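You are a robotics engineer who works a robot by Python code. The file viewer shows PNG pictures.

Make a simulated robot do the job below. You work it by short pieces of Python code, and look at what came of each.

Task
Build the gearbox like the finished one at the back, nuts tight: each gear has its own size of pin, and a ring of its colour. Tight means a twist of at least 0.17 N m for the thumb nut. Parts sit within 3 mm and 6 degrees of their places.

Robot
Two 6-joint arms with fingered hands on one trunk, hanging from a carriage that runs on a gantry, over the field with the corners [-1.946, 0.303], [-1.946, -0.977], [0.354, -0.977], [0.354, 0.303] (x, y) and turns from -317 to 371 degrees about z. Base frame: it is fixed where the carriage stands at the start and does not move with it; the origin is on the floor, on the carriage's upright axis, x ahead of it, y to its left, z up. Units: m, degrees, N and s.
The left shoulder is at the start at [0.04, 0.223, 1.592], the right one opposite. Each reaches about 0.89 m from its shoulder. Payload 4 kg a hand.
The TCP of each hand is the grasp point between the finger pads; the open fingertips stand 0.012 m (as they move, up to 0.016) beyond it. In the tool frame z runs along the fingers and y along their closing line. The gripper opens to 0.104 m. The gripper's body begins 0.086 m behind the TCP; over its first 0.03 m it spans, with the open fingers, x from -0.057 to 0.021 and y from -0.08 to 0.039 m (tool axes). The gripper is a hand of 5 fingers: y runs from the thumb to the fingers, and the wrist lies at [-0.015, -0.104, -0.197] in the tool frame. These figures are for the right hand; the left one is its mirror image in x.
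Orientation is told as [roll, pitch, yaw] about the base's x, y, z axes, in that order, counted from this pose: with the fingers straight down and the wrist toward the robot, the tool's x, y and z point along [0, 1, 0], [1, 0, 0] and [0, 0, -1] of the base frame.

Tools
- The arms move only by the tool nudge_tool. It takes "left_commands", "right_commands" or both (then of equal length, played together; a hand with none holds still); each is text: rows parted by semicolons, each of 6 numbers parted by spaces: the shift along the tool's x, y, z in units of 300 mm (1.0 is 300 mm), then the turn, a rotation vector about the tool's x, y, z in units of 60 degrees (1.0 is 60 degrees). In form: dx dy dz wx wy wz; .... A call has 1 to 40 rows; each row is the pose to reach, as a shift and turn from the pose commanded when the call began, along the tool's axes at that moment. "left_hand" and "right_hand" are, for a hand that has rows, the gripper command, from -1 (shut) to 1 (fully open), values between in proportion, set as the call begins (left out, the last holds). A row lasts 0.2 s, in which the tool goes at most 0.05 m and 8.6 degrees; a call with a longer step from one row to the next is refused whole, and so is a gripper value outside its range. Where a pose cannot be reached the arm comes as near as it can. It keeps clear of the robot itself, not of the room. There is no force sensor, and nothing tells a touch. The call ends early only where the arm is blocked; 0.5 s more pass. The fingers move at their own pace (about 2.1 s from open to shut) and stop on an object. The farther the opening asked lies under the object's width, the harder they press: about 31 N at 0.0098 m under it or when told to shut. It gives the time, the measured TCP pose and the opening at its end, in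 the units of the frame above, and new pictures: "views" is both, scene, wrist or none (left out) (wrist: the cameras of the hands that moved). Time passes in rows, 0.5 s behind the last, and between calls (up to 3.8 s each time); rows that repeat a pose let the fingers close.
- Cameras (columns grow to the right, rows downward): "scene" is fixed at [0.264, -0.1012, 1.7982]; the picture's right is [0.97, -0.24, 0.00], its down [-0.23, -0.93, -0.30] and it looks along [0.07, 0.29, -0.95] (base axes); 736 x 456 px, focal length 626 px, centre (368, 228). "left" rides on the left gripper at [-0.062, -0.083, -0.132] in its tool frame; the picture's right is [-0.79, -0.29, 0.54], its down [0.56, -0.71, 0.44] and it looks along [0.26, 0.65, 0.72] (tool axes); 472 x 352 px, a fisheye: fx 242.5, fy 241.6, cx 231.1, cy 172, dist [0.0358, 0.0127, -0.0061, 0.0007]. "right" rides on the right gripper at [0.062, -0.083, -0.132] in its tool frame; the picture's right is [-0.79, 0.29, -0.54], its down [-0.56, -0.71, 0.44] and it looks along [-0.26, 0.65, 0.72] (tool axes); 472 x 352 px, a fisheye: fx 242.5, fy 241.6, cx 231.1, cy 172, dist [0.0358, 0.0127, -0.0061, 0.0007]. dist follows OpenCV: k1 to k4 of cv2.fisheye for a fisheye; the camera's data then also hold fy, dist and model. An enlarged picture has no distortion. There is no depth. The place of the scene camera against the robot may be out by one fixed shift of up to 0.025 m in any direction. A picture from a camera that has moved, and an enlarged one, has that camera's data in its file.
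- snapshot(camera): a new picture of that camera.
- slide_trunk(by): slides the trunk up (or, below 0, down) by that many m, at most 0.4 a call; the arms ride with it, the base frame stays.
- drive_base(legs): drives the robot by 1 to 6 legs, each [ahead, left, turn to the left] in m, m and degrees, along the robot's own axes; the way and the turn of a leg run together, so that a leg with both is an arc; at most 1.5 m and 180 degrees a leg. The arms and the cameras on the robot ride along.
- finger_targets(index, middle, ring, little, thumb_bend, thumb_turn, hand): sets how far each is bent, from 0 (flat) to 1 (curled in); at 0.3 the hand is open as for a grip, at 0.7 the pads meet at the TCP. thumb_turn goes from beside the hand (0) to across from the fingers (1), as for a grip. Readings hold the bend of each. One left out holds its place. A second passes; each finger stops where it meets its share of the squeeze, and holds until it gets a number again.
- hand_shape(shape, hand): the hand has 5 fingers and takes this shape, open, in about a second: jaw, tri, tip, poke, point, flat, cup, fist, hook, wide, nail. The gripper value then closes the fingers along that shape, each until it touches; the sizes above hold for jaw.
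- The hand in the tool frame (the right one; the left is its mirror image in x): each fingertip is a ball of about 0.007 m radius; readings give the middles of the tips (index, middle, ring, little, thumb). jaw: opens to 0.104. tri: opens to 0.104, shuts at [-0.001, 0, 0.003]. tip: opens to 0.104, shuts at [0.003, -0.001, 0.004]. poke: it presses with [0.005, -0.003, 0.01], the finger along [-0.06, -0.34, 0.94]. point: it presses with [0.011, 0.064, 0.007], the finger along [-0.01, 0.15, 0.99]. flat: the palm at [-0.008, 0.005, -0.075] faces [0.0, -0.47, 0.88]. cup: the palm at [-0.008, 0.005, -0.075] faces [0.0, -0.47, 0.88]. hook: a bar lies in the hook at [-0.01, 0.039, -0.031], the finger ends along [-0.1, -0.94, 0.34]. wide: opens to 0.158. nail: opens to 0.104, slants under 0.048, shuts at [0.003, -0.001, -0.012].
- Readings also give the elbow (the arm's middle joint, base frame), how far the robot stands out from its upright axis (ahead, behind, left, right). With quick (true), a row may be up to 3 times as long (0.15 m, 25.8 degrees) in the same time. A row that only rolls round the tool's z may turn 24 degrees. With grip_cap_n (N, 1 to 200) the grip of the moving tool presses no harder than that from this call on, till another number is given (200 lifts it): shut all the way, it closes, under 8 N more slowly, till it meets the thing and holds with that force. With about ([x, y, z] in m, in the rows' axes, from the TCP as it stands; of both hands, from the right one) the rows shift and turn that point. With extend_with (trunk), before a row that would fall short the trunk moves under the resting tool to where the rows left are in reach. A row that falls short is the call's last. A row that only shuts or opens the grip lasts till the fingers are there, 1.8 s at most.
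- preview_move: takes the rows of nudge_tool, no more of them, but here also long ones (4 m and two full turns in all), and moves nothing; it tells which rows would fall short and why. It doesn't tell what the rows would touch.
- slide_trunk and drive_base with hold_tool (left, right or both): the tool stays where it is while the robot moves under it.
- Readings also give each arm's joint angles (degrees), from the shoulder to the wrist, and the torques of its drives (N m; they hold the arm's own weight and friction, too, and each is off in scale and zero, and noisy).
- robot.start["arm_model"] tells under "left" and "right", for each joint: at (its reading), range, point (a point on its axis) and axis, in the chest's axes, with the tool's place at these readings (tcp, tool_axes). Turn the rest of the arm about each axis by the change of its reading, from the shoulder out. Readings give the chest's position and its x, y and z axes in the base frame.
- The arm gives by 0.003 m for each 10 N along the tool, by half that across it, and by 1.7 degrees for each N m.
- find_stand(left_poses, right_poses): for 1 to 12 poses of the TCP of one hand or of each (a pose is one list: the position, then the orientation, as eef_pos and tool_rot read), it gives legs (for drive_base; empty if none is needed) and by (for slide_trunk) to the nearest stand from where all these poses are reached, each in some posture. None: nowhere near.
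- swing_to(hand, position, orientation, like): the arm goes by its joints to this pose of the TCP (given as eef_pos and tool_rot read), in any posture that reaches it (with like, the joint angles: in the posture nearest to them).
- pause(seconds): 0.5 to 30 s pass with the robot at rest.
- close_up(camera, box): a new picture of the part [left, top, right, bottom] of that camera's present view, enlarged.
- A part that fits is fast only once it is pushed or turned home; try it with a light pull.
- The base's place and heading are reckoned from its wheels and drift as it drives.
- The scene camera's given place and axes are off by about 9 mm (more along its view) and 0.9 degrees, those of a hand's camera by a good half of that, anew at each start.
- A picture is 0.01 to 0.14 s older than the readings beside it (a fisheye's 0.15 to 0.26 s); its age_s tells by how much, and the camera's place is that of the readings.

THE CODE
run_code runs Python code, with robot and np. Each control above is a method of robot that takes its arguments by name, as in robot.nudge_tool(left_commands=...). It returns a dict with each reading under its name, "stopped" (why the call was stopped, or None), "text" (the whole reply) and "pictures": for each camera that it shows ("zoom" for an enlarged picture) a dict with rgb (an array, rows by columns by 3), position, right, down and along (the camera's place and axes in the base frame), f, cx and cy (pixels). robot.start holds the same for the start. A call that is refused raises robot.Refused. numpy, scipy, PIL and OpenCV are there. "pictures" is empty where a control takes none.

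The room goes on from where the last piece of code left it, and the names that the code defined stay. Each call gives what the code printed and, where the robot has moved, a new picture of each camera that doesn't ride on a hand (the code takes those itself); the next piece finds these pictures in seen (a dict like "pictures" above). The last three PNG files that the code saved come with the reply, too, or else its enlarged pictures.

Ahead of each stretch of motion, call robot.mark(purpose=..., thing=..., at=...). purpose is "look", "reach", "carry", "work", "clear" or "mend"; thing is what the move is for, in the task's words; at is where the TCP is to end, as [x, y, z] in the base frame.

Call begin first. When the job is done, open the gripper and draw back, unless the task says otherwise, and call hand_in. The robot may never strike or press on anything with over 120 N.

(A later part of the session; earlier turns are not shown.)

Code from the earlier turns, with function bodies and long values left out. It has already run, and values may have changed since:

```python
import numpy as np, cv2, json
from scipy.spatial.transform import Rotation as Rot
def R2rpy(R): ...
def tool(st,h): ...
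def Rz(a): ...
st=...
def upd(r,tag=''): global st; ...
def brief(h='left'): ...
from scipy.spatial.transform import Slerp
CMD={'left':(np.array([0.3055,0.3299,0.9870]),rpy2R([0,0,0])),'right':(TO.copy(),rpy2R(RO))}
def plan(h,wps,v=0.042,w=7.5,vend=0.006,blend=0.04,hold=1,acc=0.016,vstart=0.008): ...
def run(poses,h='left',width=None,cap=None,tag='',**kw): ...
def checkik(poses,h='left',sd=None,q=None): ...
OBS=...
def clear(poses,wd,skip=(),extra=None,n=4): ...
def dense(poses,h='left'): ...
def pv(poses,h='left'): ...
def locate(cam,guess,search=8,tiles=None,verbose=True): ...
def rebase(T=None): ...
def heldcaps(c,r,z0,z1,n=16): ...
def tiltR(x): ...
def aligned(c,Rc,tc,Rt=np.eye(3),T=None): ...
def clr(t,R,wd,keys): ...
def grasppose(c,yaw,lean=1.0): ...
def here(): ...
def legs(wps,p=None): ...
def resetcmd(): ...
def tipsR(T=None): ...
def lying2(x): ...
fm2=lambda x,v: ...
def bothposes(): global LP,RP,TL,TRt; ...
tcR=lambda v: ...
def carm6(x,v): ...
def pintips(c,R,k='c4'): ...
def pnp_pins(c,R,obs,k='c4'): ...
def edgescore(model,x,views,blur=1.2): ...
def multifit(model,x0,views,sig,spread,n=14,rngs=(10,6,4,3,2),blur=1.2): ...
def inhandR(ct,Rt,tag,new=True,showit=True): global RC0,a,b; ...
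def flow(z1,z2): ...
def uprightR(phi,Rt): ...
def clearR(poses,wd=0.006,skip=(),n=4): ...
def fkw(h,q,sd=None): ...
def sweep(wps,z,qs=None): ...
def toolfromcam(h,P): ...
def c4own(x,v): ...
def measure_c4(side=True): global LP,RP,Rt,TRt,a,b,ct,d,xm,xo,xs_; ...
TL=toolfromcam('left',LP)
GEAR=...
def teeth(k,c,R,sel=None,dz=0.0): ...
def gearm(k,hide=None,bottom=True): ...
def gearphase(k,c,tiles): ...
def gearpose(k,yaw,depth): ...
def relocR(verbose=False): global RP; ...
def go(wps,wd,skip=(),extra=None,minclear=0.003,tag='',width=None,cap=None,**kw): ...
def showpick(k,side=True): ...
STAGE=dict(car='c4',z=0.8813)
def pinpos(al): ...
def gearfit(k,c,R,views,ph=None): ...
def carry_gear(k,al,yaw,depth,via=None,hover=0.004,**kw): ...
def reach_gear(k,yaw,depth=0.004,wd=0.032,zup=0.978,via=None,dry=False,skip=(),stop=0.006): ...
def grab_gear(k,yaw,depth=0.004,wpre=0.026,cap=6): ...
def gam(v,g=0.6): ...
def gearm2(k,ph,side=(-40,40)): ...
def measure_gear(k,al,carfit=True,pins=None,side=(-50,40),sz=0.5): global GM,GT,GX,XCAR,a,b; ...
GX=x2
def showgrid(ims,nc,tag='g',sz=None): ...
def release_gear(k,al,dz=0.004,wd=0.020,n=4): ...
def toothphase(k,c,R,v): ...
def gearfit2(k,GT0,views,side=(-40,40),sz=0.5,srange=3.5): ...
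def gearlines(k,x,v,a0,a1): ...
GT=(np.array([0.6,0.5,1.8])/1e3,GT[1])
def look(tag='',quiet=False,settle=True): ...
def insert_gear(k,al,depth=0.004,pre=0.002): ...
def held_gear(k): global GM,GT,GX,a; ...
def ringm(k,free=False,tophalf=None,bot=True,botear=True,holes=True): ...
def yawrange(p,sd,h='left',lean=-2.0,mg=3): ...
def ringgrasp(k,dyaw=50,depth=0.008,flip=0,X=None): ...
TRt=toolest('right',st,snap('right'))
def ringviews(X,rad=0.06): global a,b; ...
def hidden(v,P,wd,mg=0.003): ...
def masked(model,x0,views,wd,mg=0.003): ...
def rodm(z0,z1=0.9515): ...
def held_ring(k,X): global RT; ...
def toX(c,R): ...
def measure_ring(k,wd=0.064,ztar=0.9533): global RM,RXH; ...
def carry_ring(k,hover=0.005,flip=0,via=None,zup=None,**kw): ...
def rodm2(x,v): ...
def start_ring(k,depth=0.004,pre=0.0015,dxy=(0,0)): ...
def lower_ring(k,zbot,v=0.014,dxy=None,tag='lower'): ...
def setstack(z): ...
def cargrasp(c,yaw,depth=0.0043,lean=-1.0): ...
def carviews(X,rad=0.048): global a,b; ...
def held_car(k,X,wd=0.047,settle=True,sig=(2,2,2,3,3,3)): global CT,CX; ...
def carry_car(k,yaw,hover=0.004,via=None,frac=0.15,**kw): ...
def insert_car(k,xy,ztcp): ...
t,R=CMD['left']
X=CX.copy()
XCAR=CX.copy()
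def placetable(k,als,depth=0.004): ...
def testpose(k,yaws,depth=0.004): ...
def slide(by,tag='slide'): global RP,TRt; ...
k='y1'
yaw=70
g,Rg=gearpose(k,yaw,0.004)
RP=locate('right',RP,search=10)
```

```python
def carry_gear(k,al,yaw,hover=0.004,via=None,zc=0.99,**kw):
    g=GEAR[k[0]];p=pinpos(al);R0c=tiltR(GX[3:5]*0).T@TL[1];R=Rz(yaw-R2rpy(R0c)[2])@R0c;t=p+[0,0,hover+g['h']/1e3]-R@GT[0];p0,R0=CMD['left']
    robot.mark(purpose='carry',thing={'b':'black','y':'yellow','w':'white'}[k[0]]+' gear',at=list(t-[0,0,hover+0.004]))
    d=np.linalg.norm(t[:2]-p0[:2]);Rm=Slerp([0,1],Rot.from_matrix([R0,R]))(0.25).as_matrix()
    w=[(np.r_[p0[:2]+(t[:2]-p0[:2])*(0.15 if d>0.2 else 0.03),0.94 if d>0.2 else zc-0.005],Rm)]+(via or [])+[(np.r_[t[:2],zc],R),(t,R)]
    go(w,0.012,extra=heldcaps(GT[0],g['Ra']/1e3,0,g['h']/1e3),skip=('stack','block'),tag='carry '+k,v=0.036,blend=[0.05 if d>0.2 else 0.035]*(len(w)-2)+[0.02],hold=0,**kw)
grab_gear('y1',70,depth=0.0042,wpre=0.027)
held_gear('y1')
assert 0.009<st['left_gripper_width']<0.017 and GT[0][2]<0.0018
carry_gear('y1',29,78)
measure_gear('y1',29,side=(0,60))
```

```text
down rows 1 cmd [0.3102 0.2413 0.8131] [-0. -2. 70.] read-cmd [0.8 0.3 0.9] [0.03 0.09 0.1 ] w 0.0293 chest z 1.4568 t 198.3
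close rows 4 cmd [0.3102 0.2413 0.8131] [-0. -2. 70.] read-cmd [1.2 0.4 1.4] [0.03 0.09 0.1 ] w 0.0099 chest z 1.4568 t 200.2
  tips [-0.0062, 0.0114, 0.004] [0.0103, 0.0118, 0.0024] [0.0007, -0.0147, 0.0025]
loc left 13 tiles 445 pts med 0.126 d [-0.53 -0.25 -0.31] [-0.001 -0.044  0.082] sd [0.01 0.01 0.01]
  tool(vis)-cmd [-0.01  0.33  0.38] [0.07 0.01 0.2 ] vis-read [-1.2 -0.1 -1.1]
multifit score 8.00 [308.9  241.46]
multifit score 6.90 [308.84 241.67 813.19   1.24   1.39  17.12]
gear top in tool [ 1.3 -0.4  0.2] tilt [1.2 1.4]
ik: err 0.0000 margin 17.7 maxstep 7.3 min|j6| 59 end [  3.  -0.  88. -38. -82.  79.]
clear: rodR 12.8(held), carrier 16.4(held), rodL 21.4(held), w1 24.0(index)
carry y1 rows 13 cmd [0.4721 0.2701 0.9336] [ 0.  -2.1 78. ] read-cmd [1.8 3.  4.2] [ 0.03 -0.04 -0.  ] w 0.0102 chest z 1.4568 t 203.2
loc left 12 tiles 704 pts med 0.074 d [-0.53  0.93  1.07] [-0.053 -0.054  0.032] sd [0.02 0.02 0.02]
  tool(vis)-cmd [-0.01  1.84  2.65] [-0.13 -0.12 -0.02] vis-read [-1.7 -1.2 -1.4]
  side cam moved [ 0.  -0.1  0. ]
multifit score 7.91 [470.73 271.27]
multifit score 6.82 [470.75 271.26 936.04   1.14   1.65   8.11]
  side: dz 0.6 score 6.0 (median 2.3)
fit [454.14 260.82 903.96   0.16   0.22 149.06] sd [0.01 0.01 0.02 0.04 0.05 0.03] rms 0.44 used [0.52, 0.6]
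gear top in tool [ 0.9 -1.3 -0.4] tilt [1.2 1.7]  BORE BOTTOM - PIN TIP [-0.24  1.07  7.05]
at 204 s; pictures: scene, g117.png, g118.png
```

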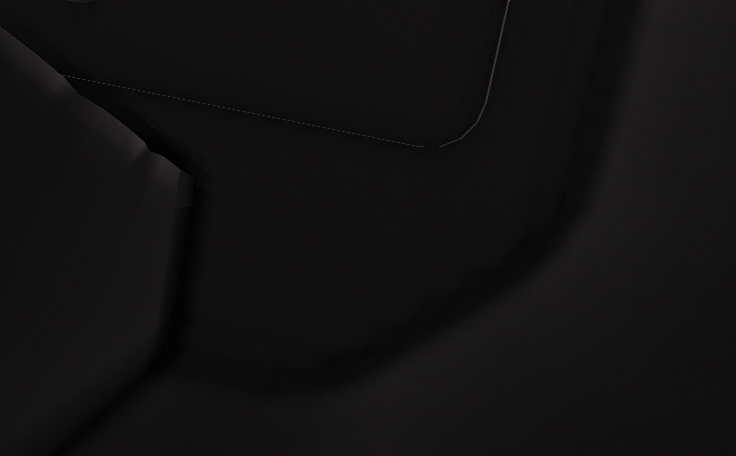

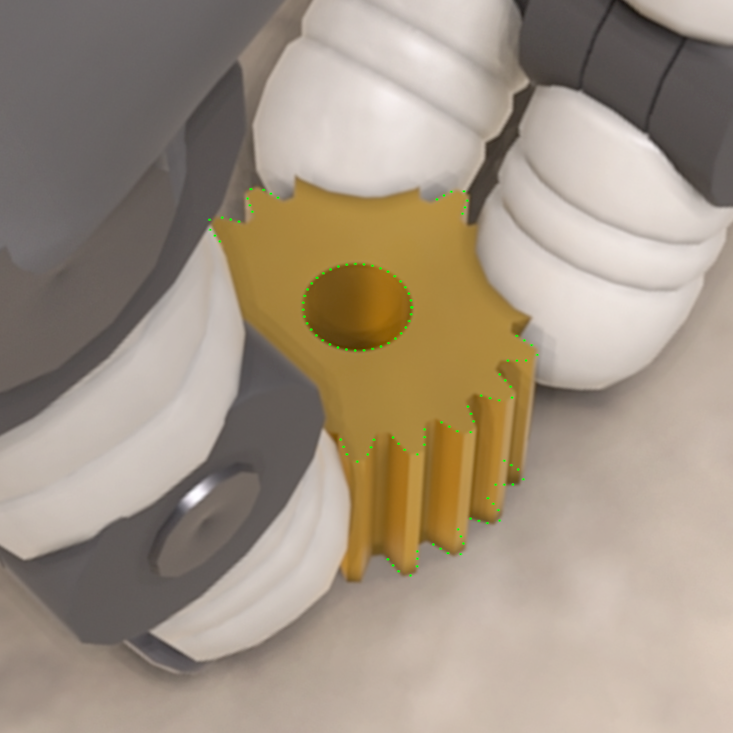

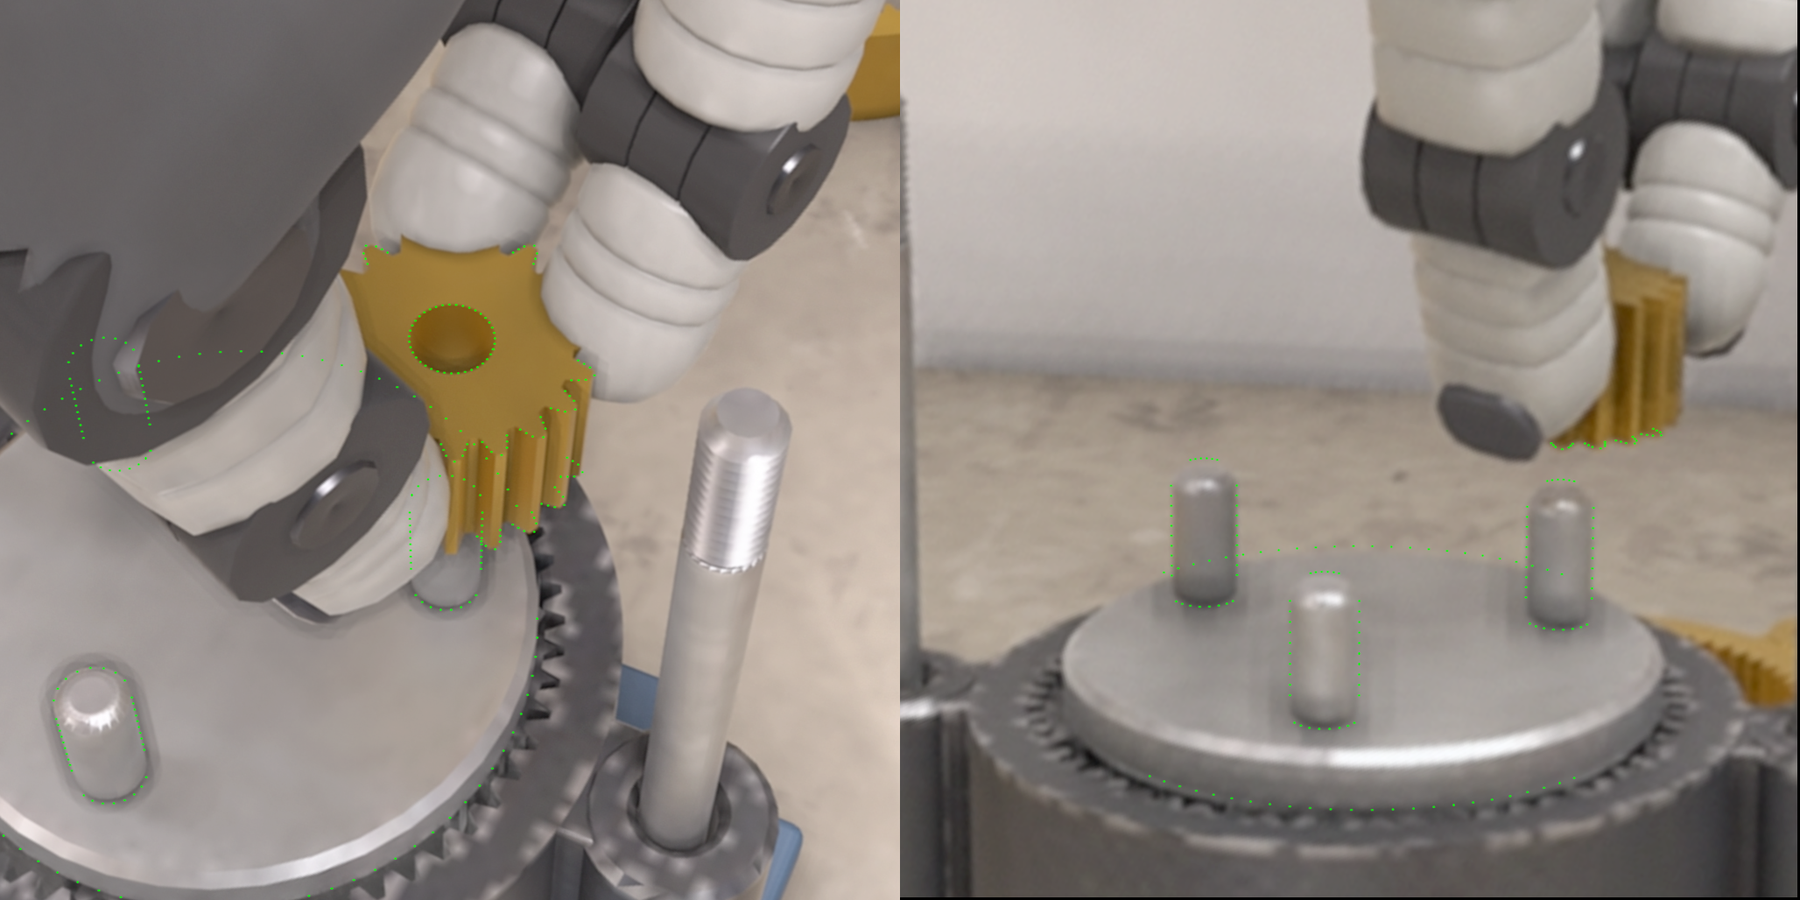

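```python
def insert_gear(k,al,depth=0.004,pre=0.0015):
    g=GEAR[k[0]];rebase();c=GX[:3]/1e3;R=tiltR(GX[3:5]);bot=c-R[:,2]*g['h']/1e3;p=pinpos(al)
    t1,R1_=aligned(bot,R,p+[0,0,pre]);t2=t1-[0,0,pre+depth];dz=bot[2]-p[2]-pre
    ps=[(t1+[0,0,dz*0.4],R1_),(t1,R1_)]+[(t1+(t2-t1)*u,R1_) for u in np.linspace(0,1,max(2,int(np.ceil((pre+depth)/0.003))+1))[1:]]
    o=clear(ps,0.012,skip=('stack','block','bearing'));assert o[0][1][0]>0.0
    run(ps,tag='insert '+k)
insert_gear('y1',29,depth=0.0045)
measure_gear('y1',29,side=(0,60))
```

```text
clear: carrier 9.9(middle), rodR 16.0(index), rodL 20.8(little), earR 22.3(index)
insert y1 rows 4 cmd [0.4719 0.2711 0.9248] [-2.  -1.2 78. ] read-cmd [1.  1.2 0.2] [ 0.36  0.15 -0.13] w 0.0094 chest z 1.4568 t 204.8
loc left 12 tiles 687 pts med 0.072 d [-0.79  0.01 -0.33] [-0.024 -0.033  0.034] sd [0.02 0.02 0.02]
  tool(vis)-cmd [-0.49  0.43 -0.2 ] [0.2  0.05 0.01] vis-read [-1.4 -0.8 -0.4]
  side cam moved [ 0.  -0.1  0. ]
multifit score 7.88 [470.33 270.58]
multifit score 6.99 [470.23 270.8  924.59  -1.25  -2.24   8.15]
  side: dz 0.3 score 5.0 (median 1.9)
fit [454.16 260.92 904.02   0.08   0.26 149.28] sd [0.01 0.01 0.02 0.04 0.05 0.03] rms 0.42 used [0.45, 0.53]
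gear top in tool [ 0.9 -1.1 -0.3] tilt [-1.3 -2.3]  BORE BOTTOM - PIN TIP [ 0.02  0.15 -4.8 ]
at 205 s; pictures: scene, g119.png
```

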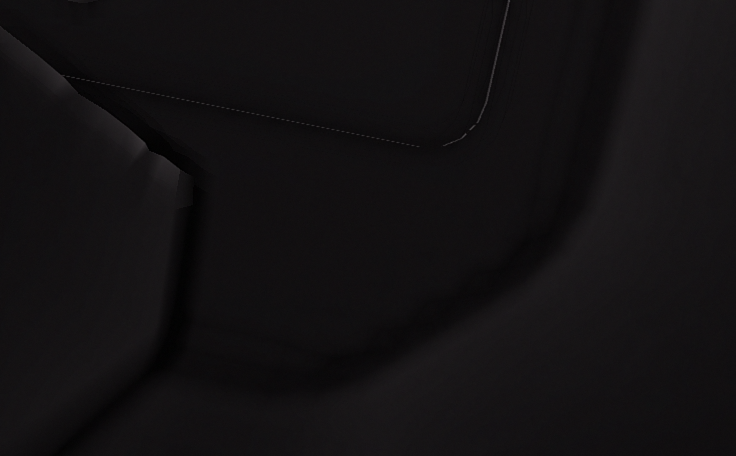

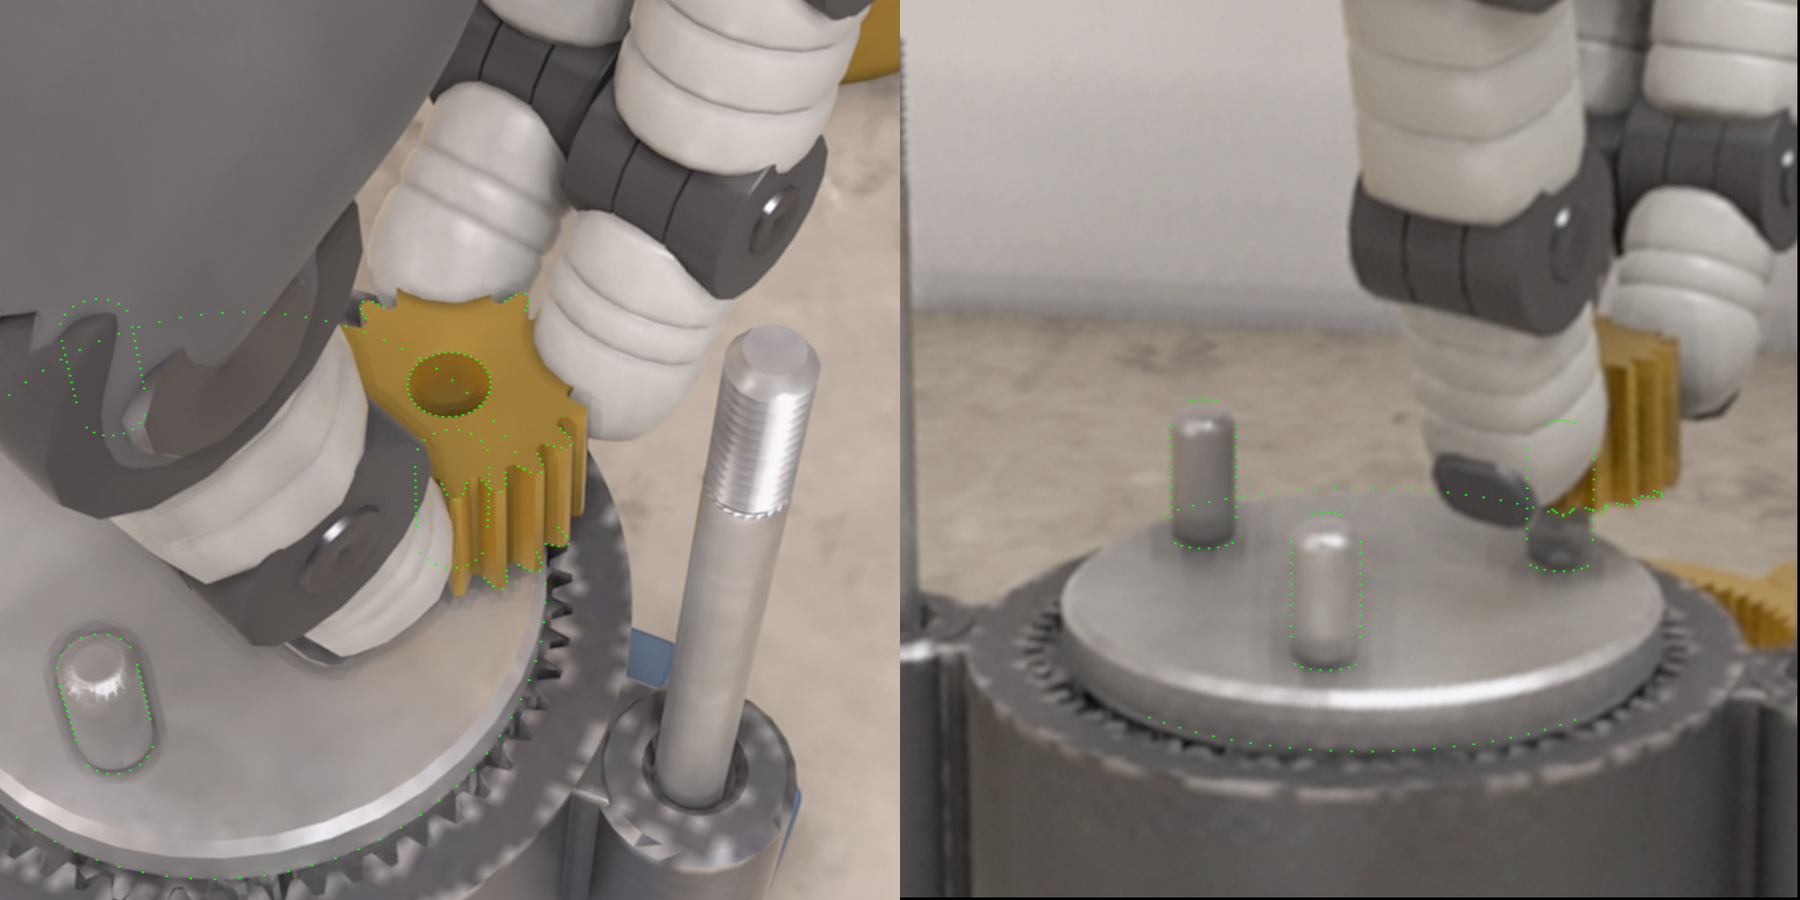

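```python
release_gear('y1',29,dz=0.002,wd=0.022)
```

```text
release rows 4 cmd [0.4719 0.2711 0.9228] [-2.  -1.2 78. ] read-cmd [0.8 0.7 2. ] [ 0.36  0.15 -0.03] w 0.0188 chest z 1.4568 t 206.6
at 207 s; pictures: scene, g120.png
```

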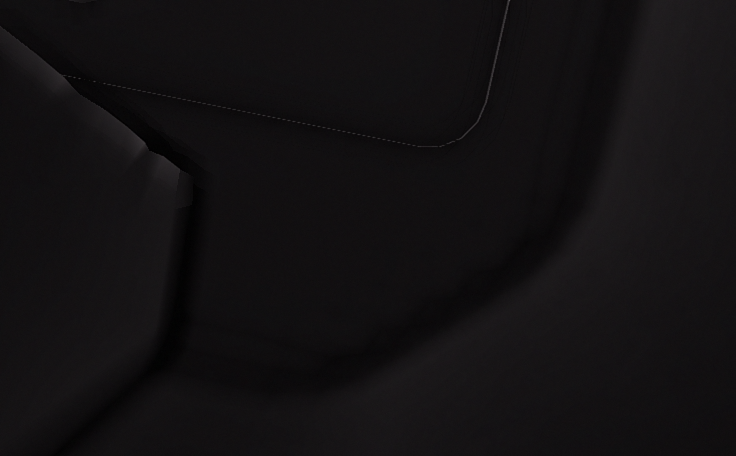

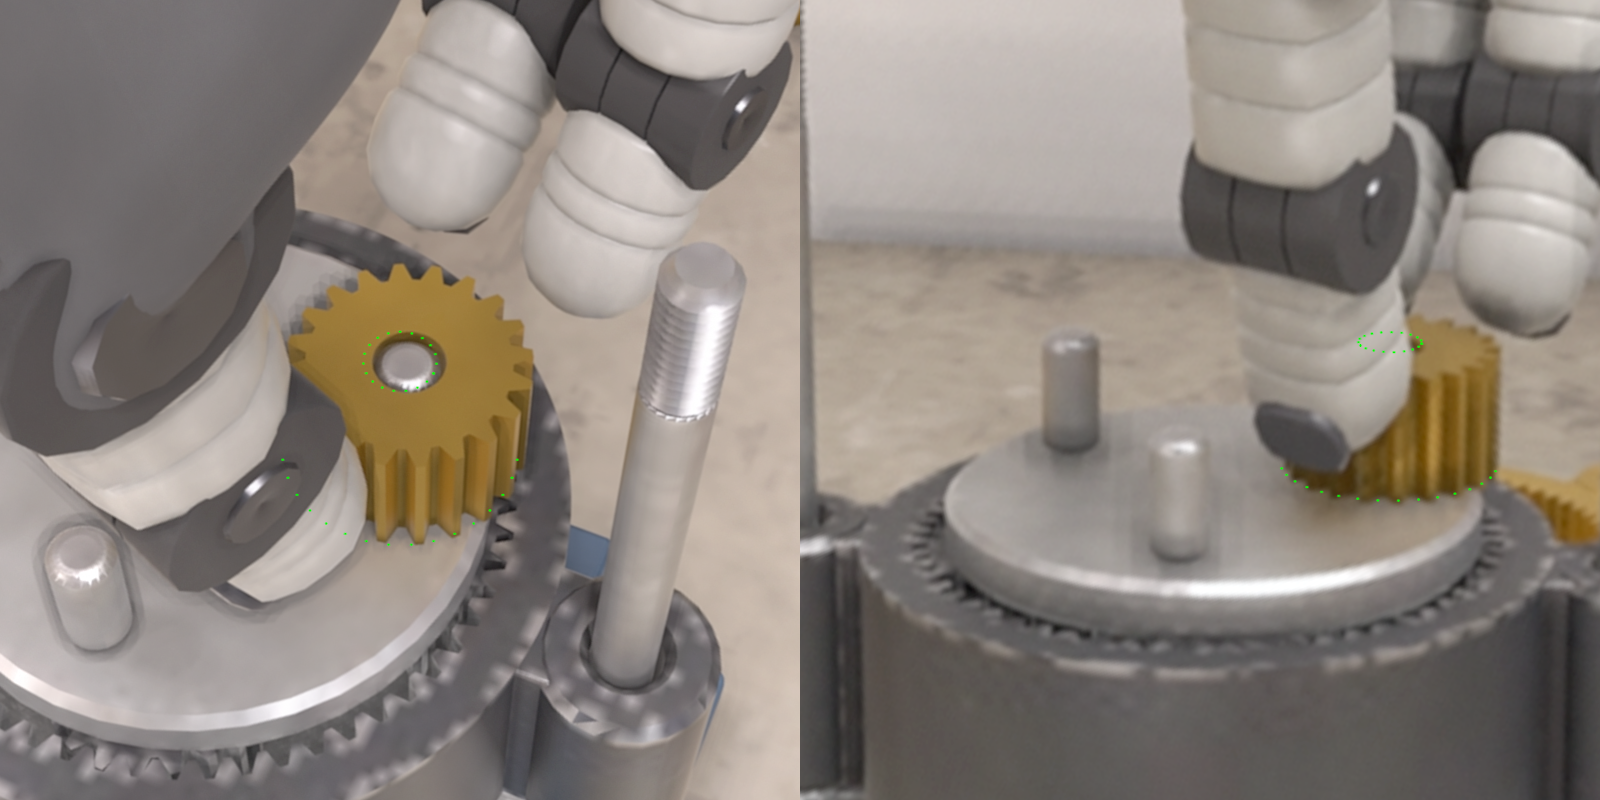

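```python
def reach_gear(k,yaw,depth=0.004,wd=0.034,zup=0.99,via=None,dry=False,skip=(),stop=0.007):
    g,Rg=gearpose(k,yaw,depth);p0,R0=CMD['left'];S=Slerp([0,1],Rot.from_matrix([R0,Rg]));u=(p0[0]-0.35)/(p0[0]-g[0])
    w=[(np.r_[p0[:2],zup],R0),(np.r_[p0[:2]+(g[:2]-p0[:2])*u,0.975],S(min(u*1.1,1)).as_matrix())]+(via or [])+[(np.r_[g[:2]+(p0[:2]-g[:2])*0.03,g[2]+0.07],Rg),(g+[0,0,stop],Rg)]
    kw=dict(blend=[0.02]+[0.045]*(len(w)-2),hold=0,w=8.3)
    if dry:
        ps=plan('left',w,**kw);checkik(ps);clear(dense(ps),wd,skip=(k,)+tuple(skip),n=6);print(len(ps),pv(ps[:40]));return
    robot.mark(purpose='reach',thing={'b':'black','y':'yellow','w':'white'}[k[0]]+' gear',at=list(g))
    go(w,wd,skip=(k,)+tuple(skip),width=wd,tag='reach '+k,**kw)
reach_gear('y2',72,skip=('gy29',))
look('y2 pre');showpick('y2')
```

```text
ik: err 0.0000 margin 17.3 maxstep 7.7 min|j6| 50 end [-45.  10.  95. -42. -50. 107.]
clear: carrier 12.0(thumb), c3s 14.3(thumb), stack 18.0(middle), rodL 19.1(thumb)
reach y2 rows 14 cmd [0.1557 0.3085 0.8203] [-0. -2. 72.] read-cmd [0.4 2.1 0.5] [ 0.19  0.25 -0.09] w 0.0281 chest z 1.4568 t 209.9
loc left 12 tiles 588 pts med 0.115 d [-0.38 -0.62  0.4 ] [ 0.014  0.002 -0.008] sd [0.01 0.01 0.02]
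  tool(vis)-cmd [-0.02  0.29  1.28] [ 0.24  0.22 -0.07] vis-read [-0.4 -1.8  0.4]
at 210 s; pictures: scene, g121.png
```

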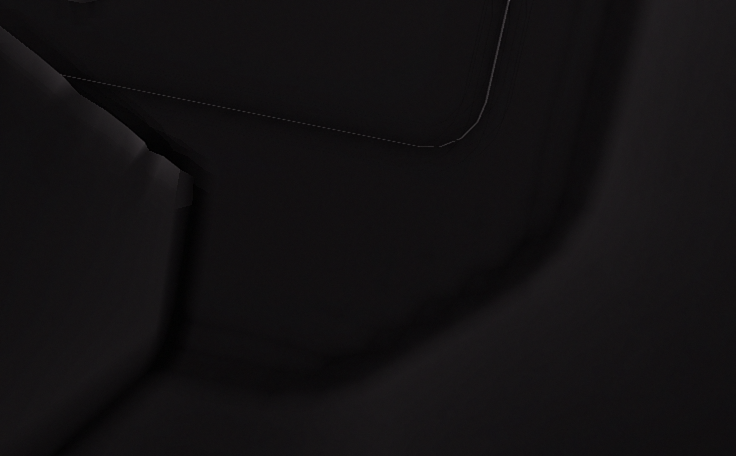

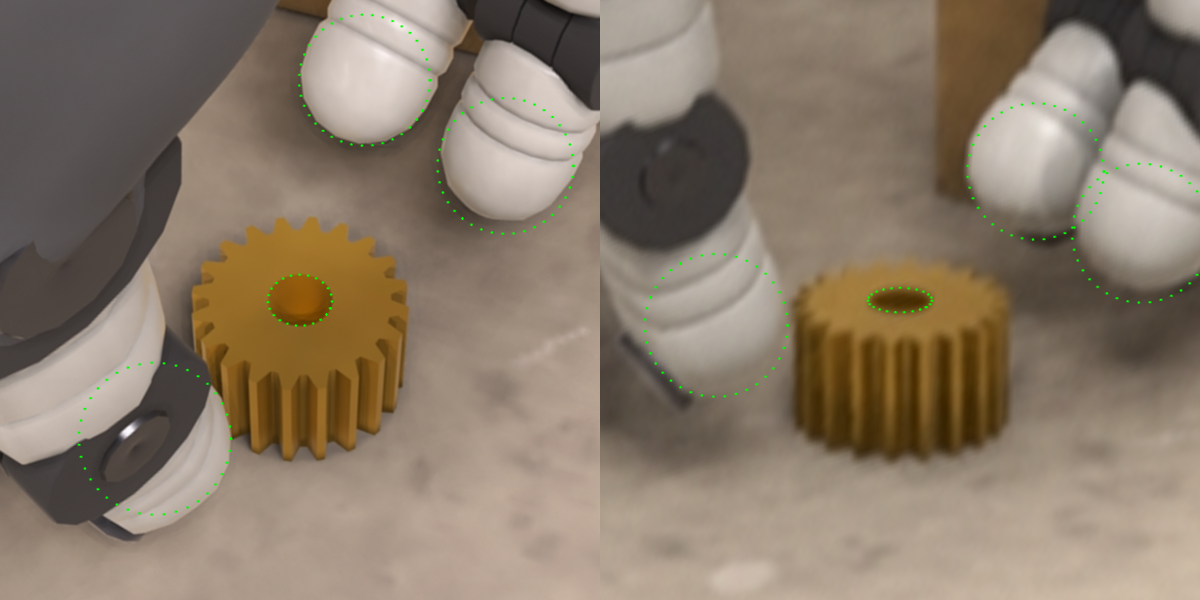

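```python
grab_gear('y2',72,depth=0.0042,wpre=0.026)
held_gear('y2')
assert 0.008<st['left_gripper_width']<0.017 and GT[0][2]<0.0018
carry_gear('y2',149,74,hover=0.003)
measure_gear('y2',149,side=(10,70),pins=[0,1])
```

```text
down rows 1 cmd [0.1557 0.3085 0.8131] [-0. -2. 72.] read-cmd [ 1.9 -0.8  0.2] [-0.25 -0.13 -0.11] w 0.0258 chest z 1.4568 t 211.0
close rows 4 cmd [0.1557 0.3085 0.8131] [-0. -2. 72.] read-cmd [ 1.6 -1.   0.4] [-0.25 -0.13 -0.11] w 0.0104 chest z 1.4568 t 212.7
  tips [-0.0069, 0.0113, 0.0042] [0.0096, 0.0113, 0.0034] [0.0002, -0.0153, 0.0032]
loc left 13 tiles 567 pts med 0.111 d [-1.02 -0.19 -0.55] [-0.102 -0.015 -0.02 ] sd [0.01 0.01 0.02]
  tool(vis)-cmd [-0.5  -0.51 -0.89] [-0.34 -0.18 -0.1 ] vis-read [-2.1  0.5 -1.3]
multifit score 7.66 [154.31 308.02]
multifit score 6.89 [154.3  308.06 813.39   0.38   0.69  16.31]
gear top in tool [ 0.9 -0.2 -1.2] tilt [0.4 0.7]
ik: err 0.0000 margin 18.1 maxstep 7.6 min|j6| 51 end [ -4.   1.  95. -37. -80.  76.]
clear: gy29 10.6(index), rodL 13.8(thumb), carrier 15.9(held), c3s 16.7(thumb)
carry y2 rows 14 cmd [0.4388 0.2706 0.9316] [-0.3 -1.7 74. ] read-cmd [ 1.4  0.6 -0.6] [-0.23  0.04 -0.2 ] w 0.0101 chest z 1.4568 t 215.9
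loc left 12 tiles 669 pts med 0.084 d [-0.73  0.72 -0.77] [-0.045 -0.072  0.011] sd [0.02 0.02 0.02]
  tool(vis)-cmd [-0.3   1.46 -0.98] [-0.16 -0.06 -0.11] vis-read [-1.5  0.6 -0.3]
  side cam moved [-0.1  0.1 -0. ]
multifit score 8.00 [437.75 271.98]
multifit score 7.01 [437.72 272.11 931.64   0.3    1.81   0.52]
  side: dz -0.3 score 5.9 (median 1.7)
fit [454.06 260.97 903.72  -0.38   0.85 148.96] sd [0.01 0.02 0.02 0.04 0.05 0.03] rms 0.55 used [0.41, 0.65]
gear top in tool [ 0.8 -0.1 -1. ] tilt [0.3 1.6]  BORE BOTTOM - PIN TIP [-0.64  1.35  2.  ]
at 216 s; pictures: scene, g122.png, g123.png
```

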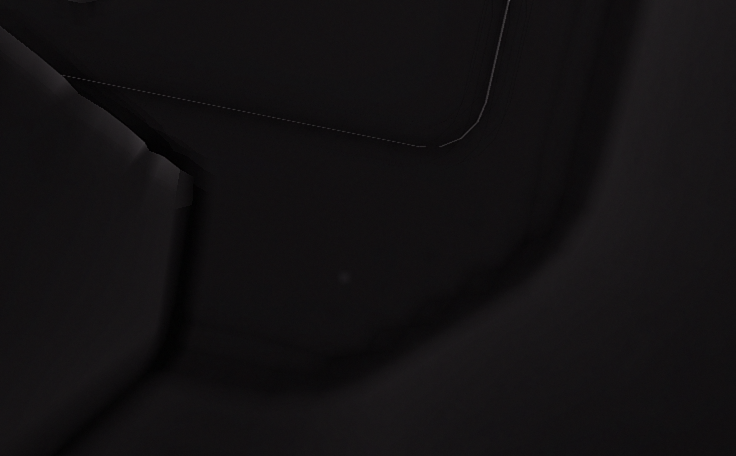

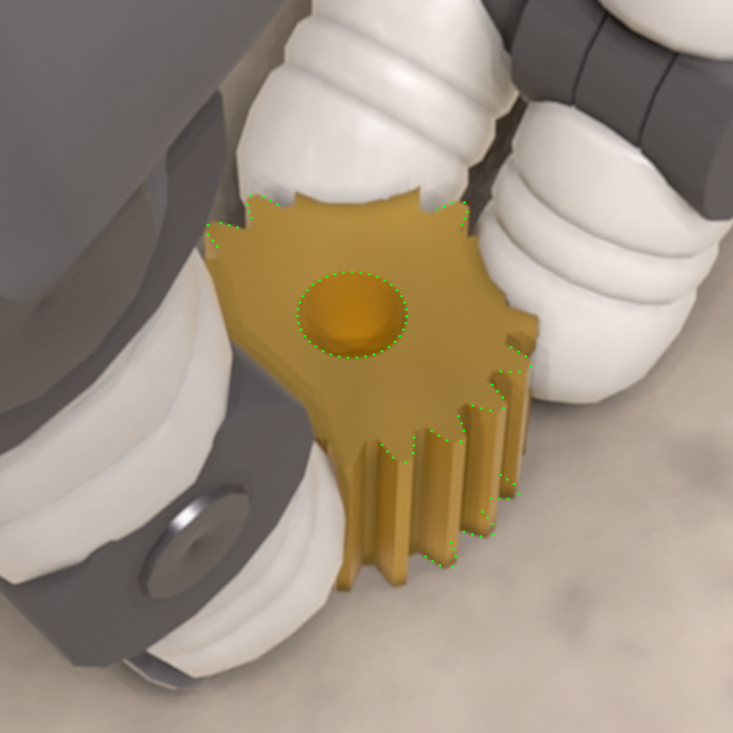

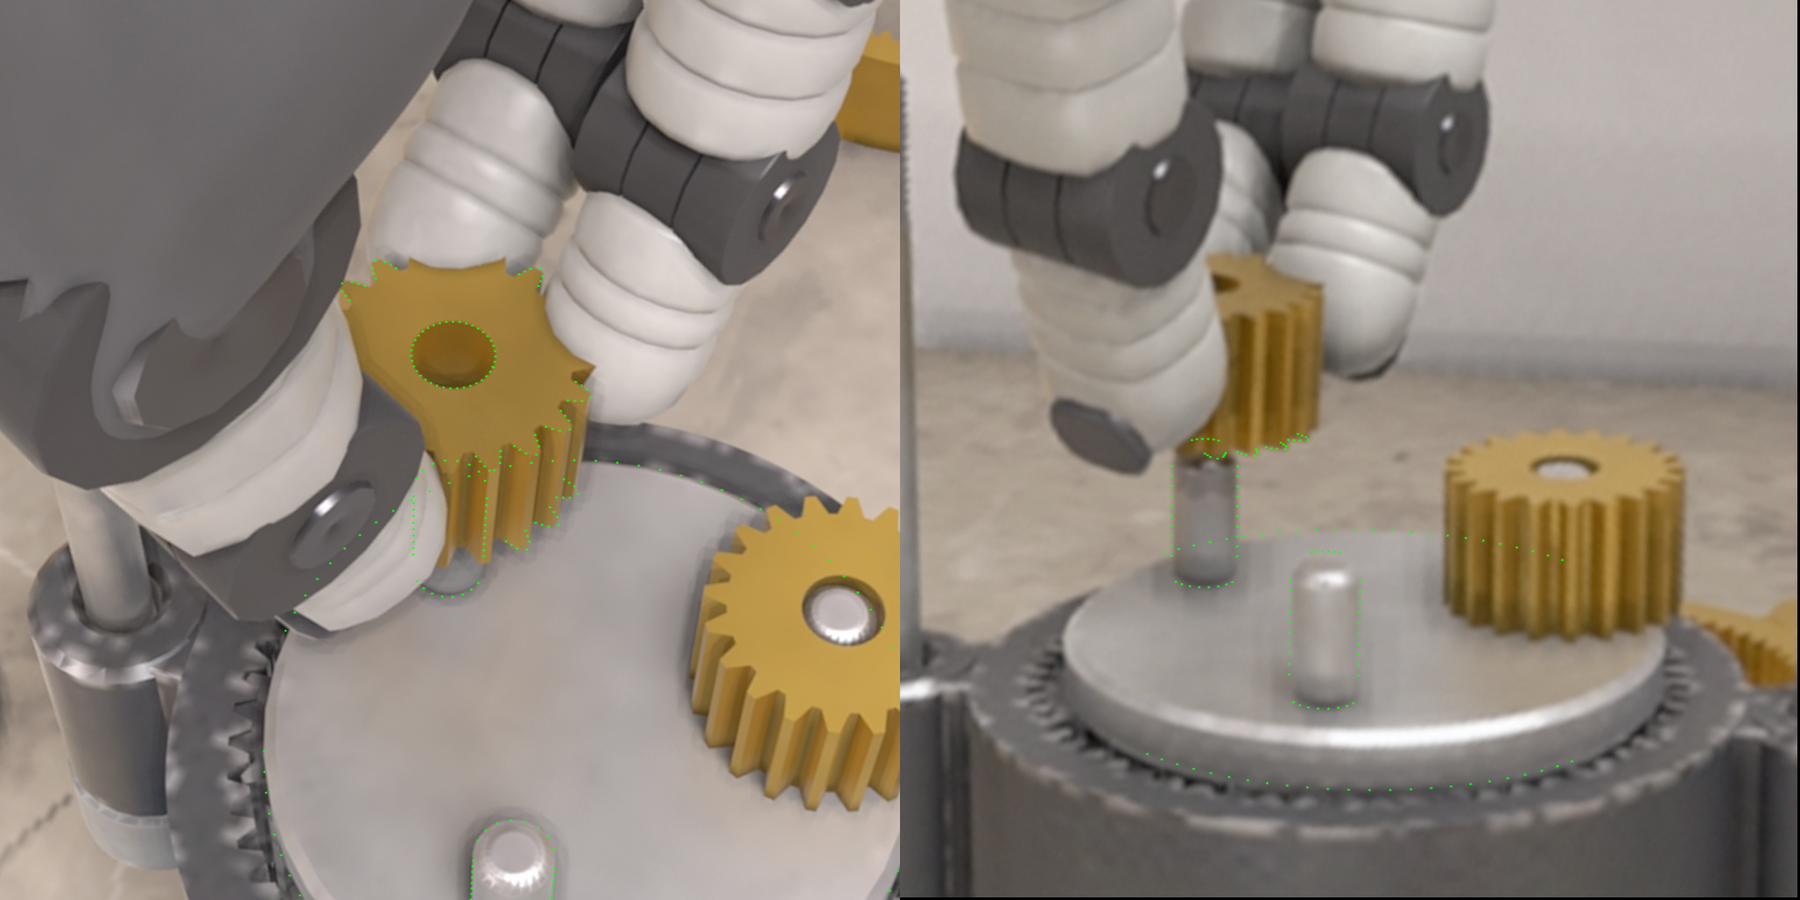

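```python
XCAR=np.array([454.13,260.88,903.85,0,0.25,149.1])
insert_gear('y2',149,depth=0.0045,pre=0.001)
measure_gear('y2',149,side=(10,70),pins=[0,1])
```

```text
clear: gy29 7.1(index), carrier 9.2(thumb), rodL 11.5(ring), earL 20.7(thumb)
insert y2 rows 4 cmd [0.4387 0.2705 0.9242] [-2.  -1.8 73.9] read-cmd [ 0.8 -0.2 -0.4] [-0.04  0.14  0.06] w 0.0096 chest z 1.4568 t 217.4
loc left 12 tiles 706 pts med 0.081 d [-0.69 -0.65 -0.62] [-0.036 -0.002  0.029] sd [0.02 0.02 0.02]
  tool(vis)-cmd [-0.49 -0.68 -0.75] [-0.05  0.18  0.  ] vis-read [-1.2 -0.4 -0.5]
  side cam moved [0.1 0.1 0. ]
multifit score 7.97 [437.34 269.91]
multifit score 7.01 [437.32 269.98 924.27   0.4    0.52   0.74]
  side: dz 0.2 score 5.7 (median 2.0)
fit [454.26 260.34 903.89  -0.37   0.8  148.9 ] sd [0.02 0.03 0.02 0.04 0.06 0.04] rms 0.52 used [0.37, 0.55]
gear top in tool [ 0.7 -0.2 -1.2] tilt [0.4 0.5]  BORE BOTTOM - PIN TIP [-0.89 -0.36 -5.21]
at 218 s; pictures: scene, g124.png
```

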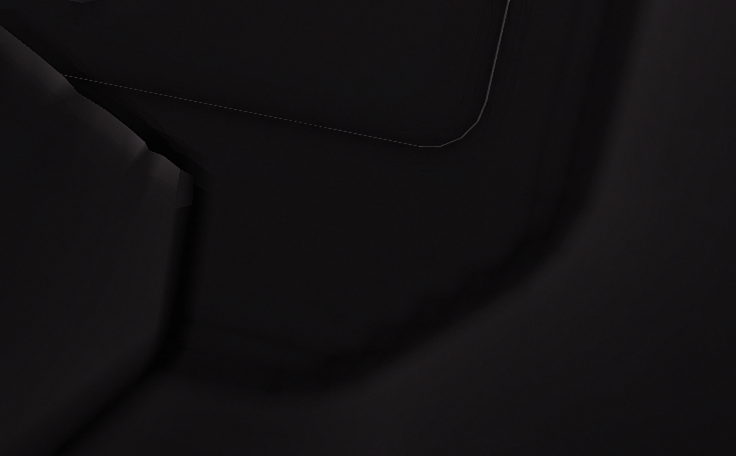

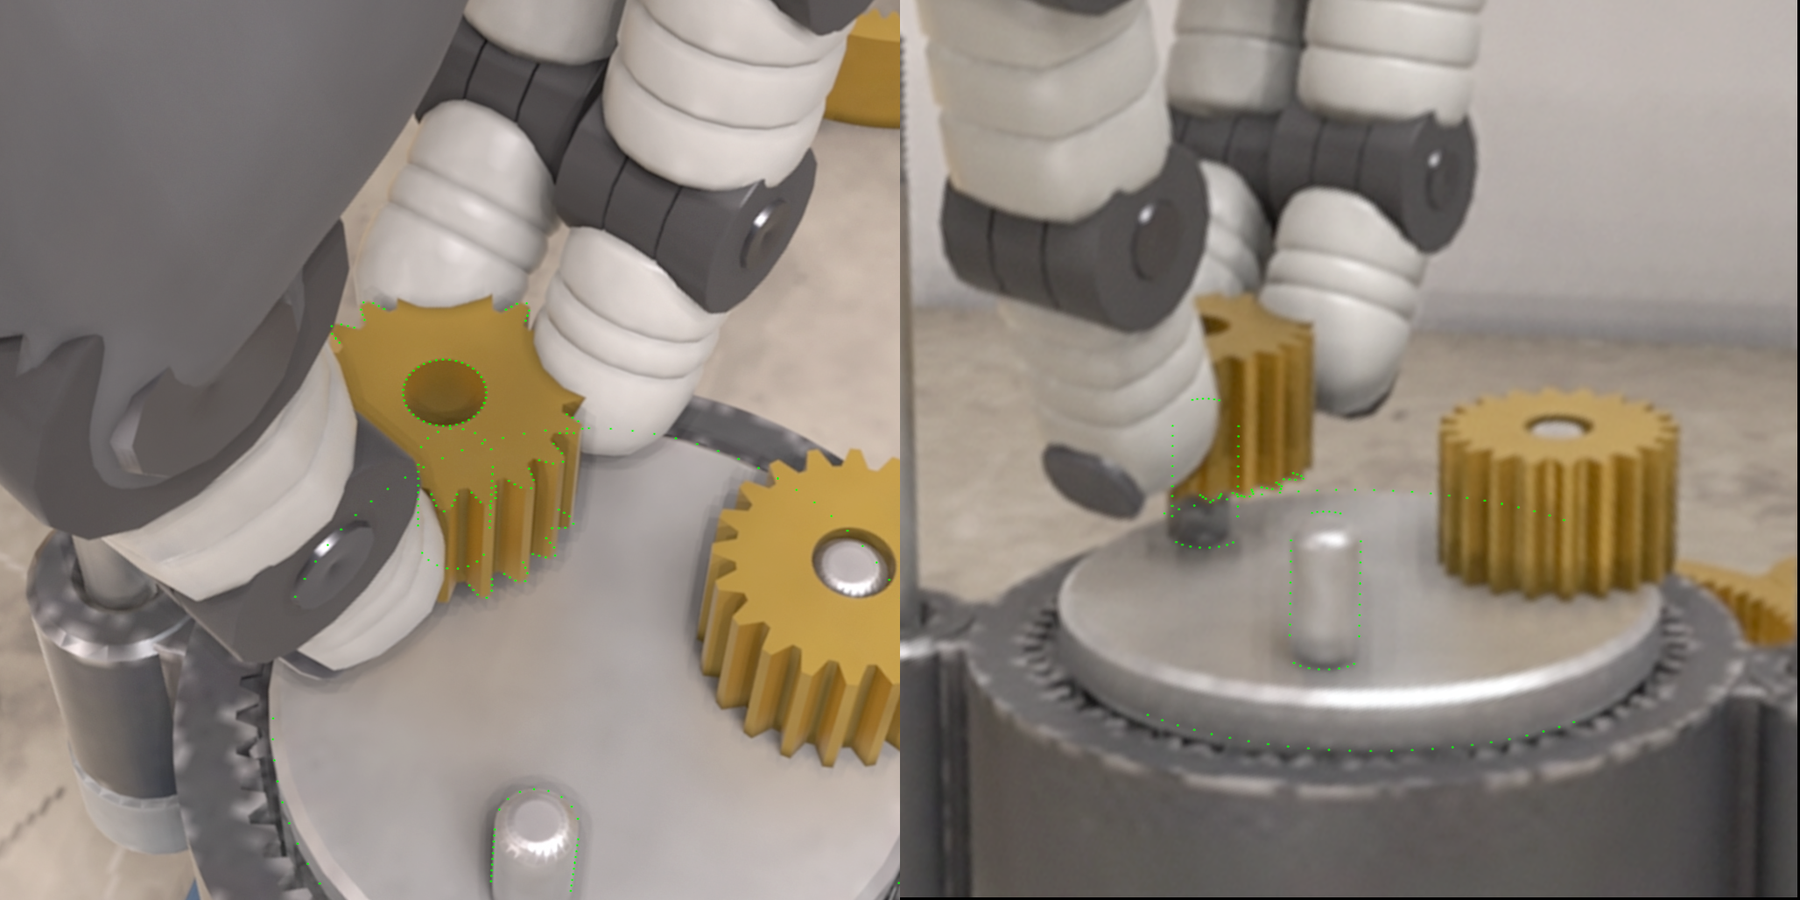

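```python
release_gear('y2',149,dz=0.001,wd=0.022)
for y in(-45,-55,-70): reach_gear('y3',y,dry=True,skip=('gy149',))
```

```text
release rows 4 cmd [0.4387 0.2705 0.9232] [-2.  -1.8 73.9] read-cmd [ 1.  -0.5  0.1] [-0.04  0.14  0.06] w 0.0199 chest z 1.4568 t 219.8
ik: err 0.0000 margin 1.2 maxstep 13.2 min|j6| 31 end [-59.  10. 114.  56. -33. -79.]
clear: gy29 11.1(index), carrier 12.1(thumb), rodL 13.0(ring), stack 18.2(thumb), earL 23.8(thumb), rodR 41.7(index)
21 every row is in reach
ik: err 0.0000 margin 2.5 maxstep 12.5 min|j6| 33 end [-57.  12. 114.  57. -40. -85.]
clear: gy29 11.1(index), carrier 12.2(thumb), rodL 13.1(ring), stack 18.3(thumb), earL 23.8(thumb), rodR 41.7(index)
22 every row is in reach
ik: err 0.0000 margin 5.1 maxstep 11.6 min|j6| 34 end [-54.  14. 114.  56. -51. -93.]
clear: gy29 11.1(index), carrier 12.2(thumb), rodL 13.0(ring), stack 18.2(thumb), earL 23.8(thumb), rodR 41.7(index)
24 every row is in reach
at 220 s; pictures: scene, g125.png
```

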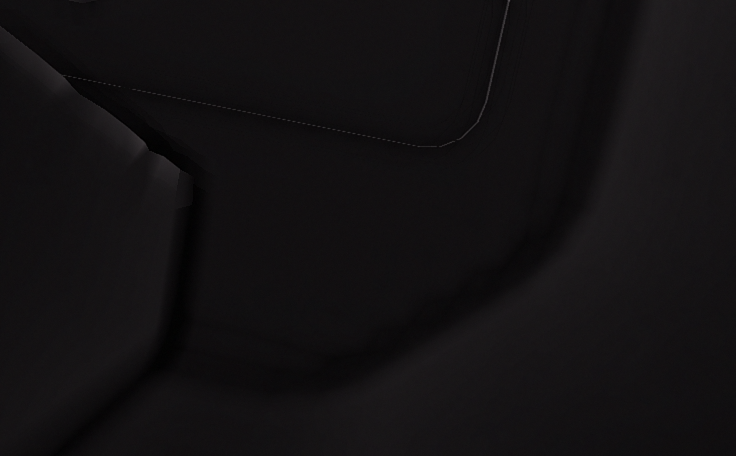

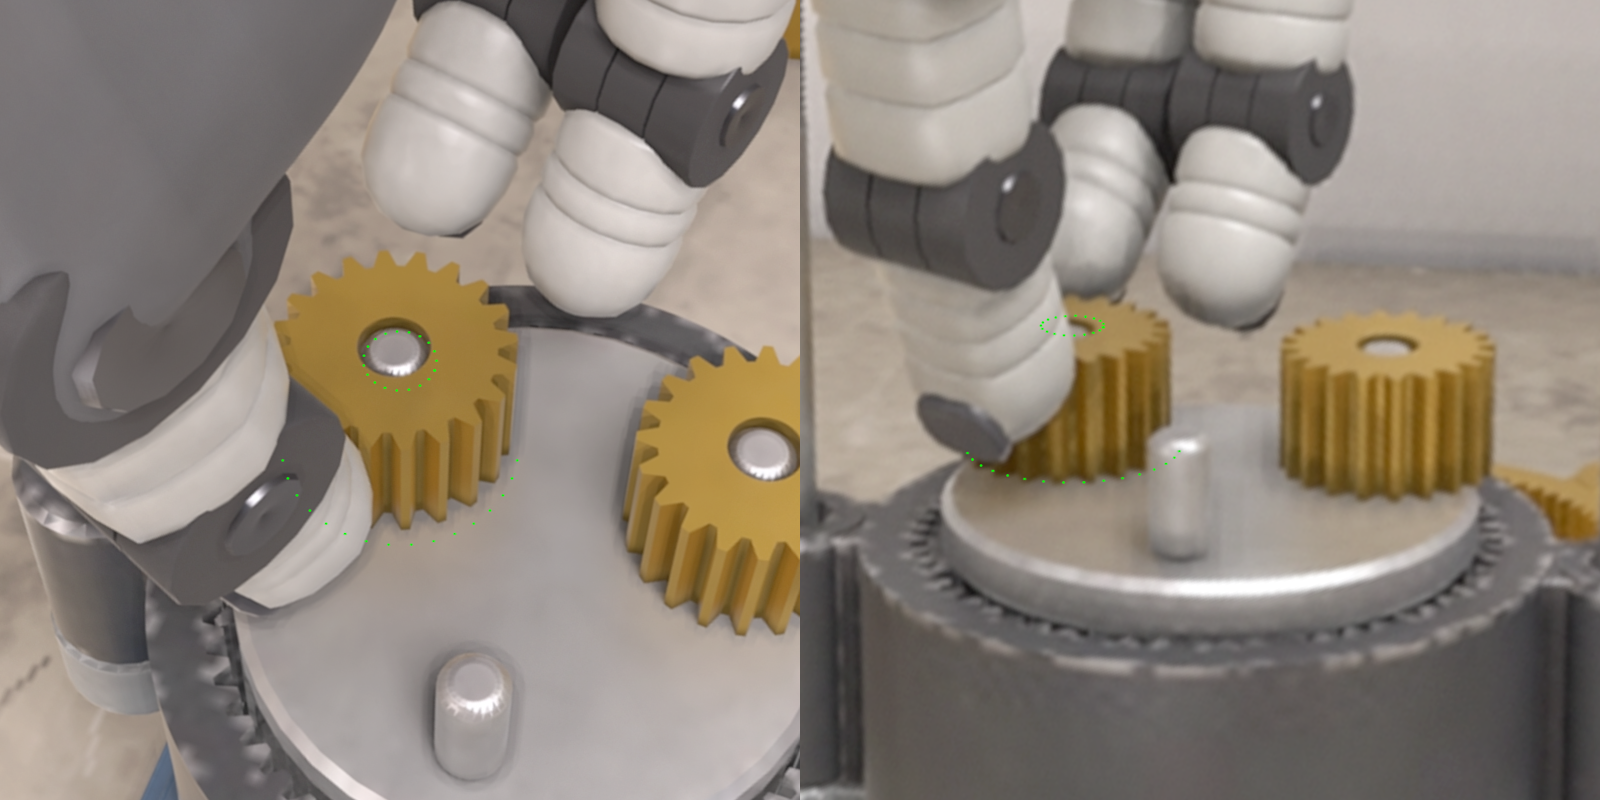

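```python
p=pinpos(269)
for yaw in(-90,-75,-60,60,70,80,90):
    t,R=grasppose(p+[0,0,0.013-0.004-0.004],yaw,-2.0);print(yaw,{k:round(min(clr(t,R,w,[k]) for w in(0.011,0.022))*1e3,1) for k in('rodL','rodR','gy29','gy149')})
reach_gear('y3',-70,skip=('gy149',))
look('y3 pre');showpick('y3')
```

```text
-90 {'rodL': np.float64(30.7), 'rodR': np.float64(16.5), 'gy29': np.float64(2.6), 'gy149': np.float64(1.4)}
-75 {'rodL': np.float64(23.2), 'rodR': np.float64(11.0), 'gy29': np.float64(7.1), 'gy149': np.float64(-1.3)}
-60 {'rodL': np.float64(15.3), 'rodR': np.float64(10.4), 'gy29': np.float64(12.0), 'gy149': np.float64(-1.9)}
60 {'rodL': np.float64(10.8), 'rodR': np.float64(7.6), 'gy29': np.float64(0.7), 'gy149': np.float64(2.2)}
70 {'rodL': np.float64(10.6), 'rodR': np.float64(11.1), 'gy29': np.float64(-0.7), 'gy149': np.float64(-0.2)}
80 {'rodL': np.float64(11.3), 'rodR': np.float64(15.5), 'gy29': np.float64(-1.3), 'gy149': np.float64(-1.5)}
90 {'rodL': np.float64(10.2), 'rodR': np.float64(20.0), 'gy29': np.float64(-1.1), 'gy149': np.float64(-1.8)}
ik: err 0.0000 margin 5.1 maxstep 11.6 min|j6| 34 end [-54.  14. 114.  56. -51. -93.]
clear: gy29 11.1(index), carrier 12.2(thumb), rodL 13.0(ring), stack 18.2(thumb)
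reach y3 rows 24 cmd [0.0771 0.1005 0.8203] [  0.  -2. -70.] read-cmd [ 2.2 -1.9  3.1] [ 0.13 -0.06  0.3 ] w 0.0294 chest z 1.4568 t 225.0
loc left 4 tiles 42 pts med 0.065 d [ 1.05 -2.49  0.24] [-0.09  -0.039  0.002] sd [0.24 0.37 0.18]
  tool(vis)-cmd [ 2.53 -3.62  1.59] [ 0.02 -0.04  0.2 ] vis-read [ 0.2 -1.7 -1.9]
no side view
at 226 s; pictures: scene, g126.png
```

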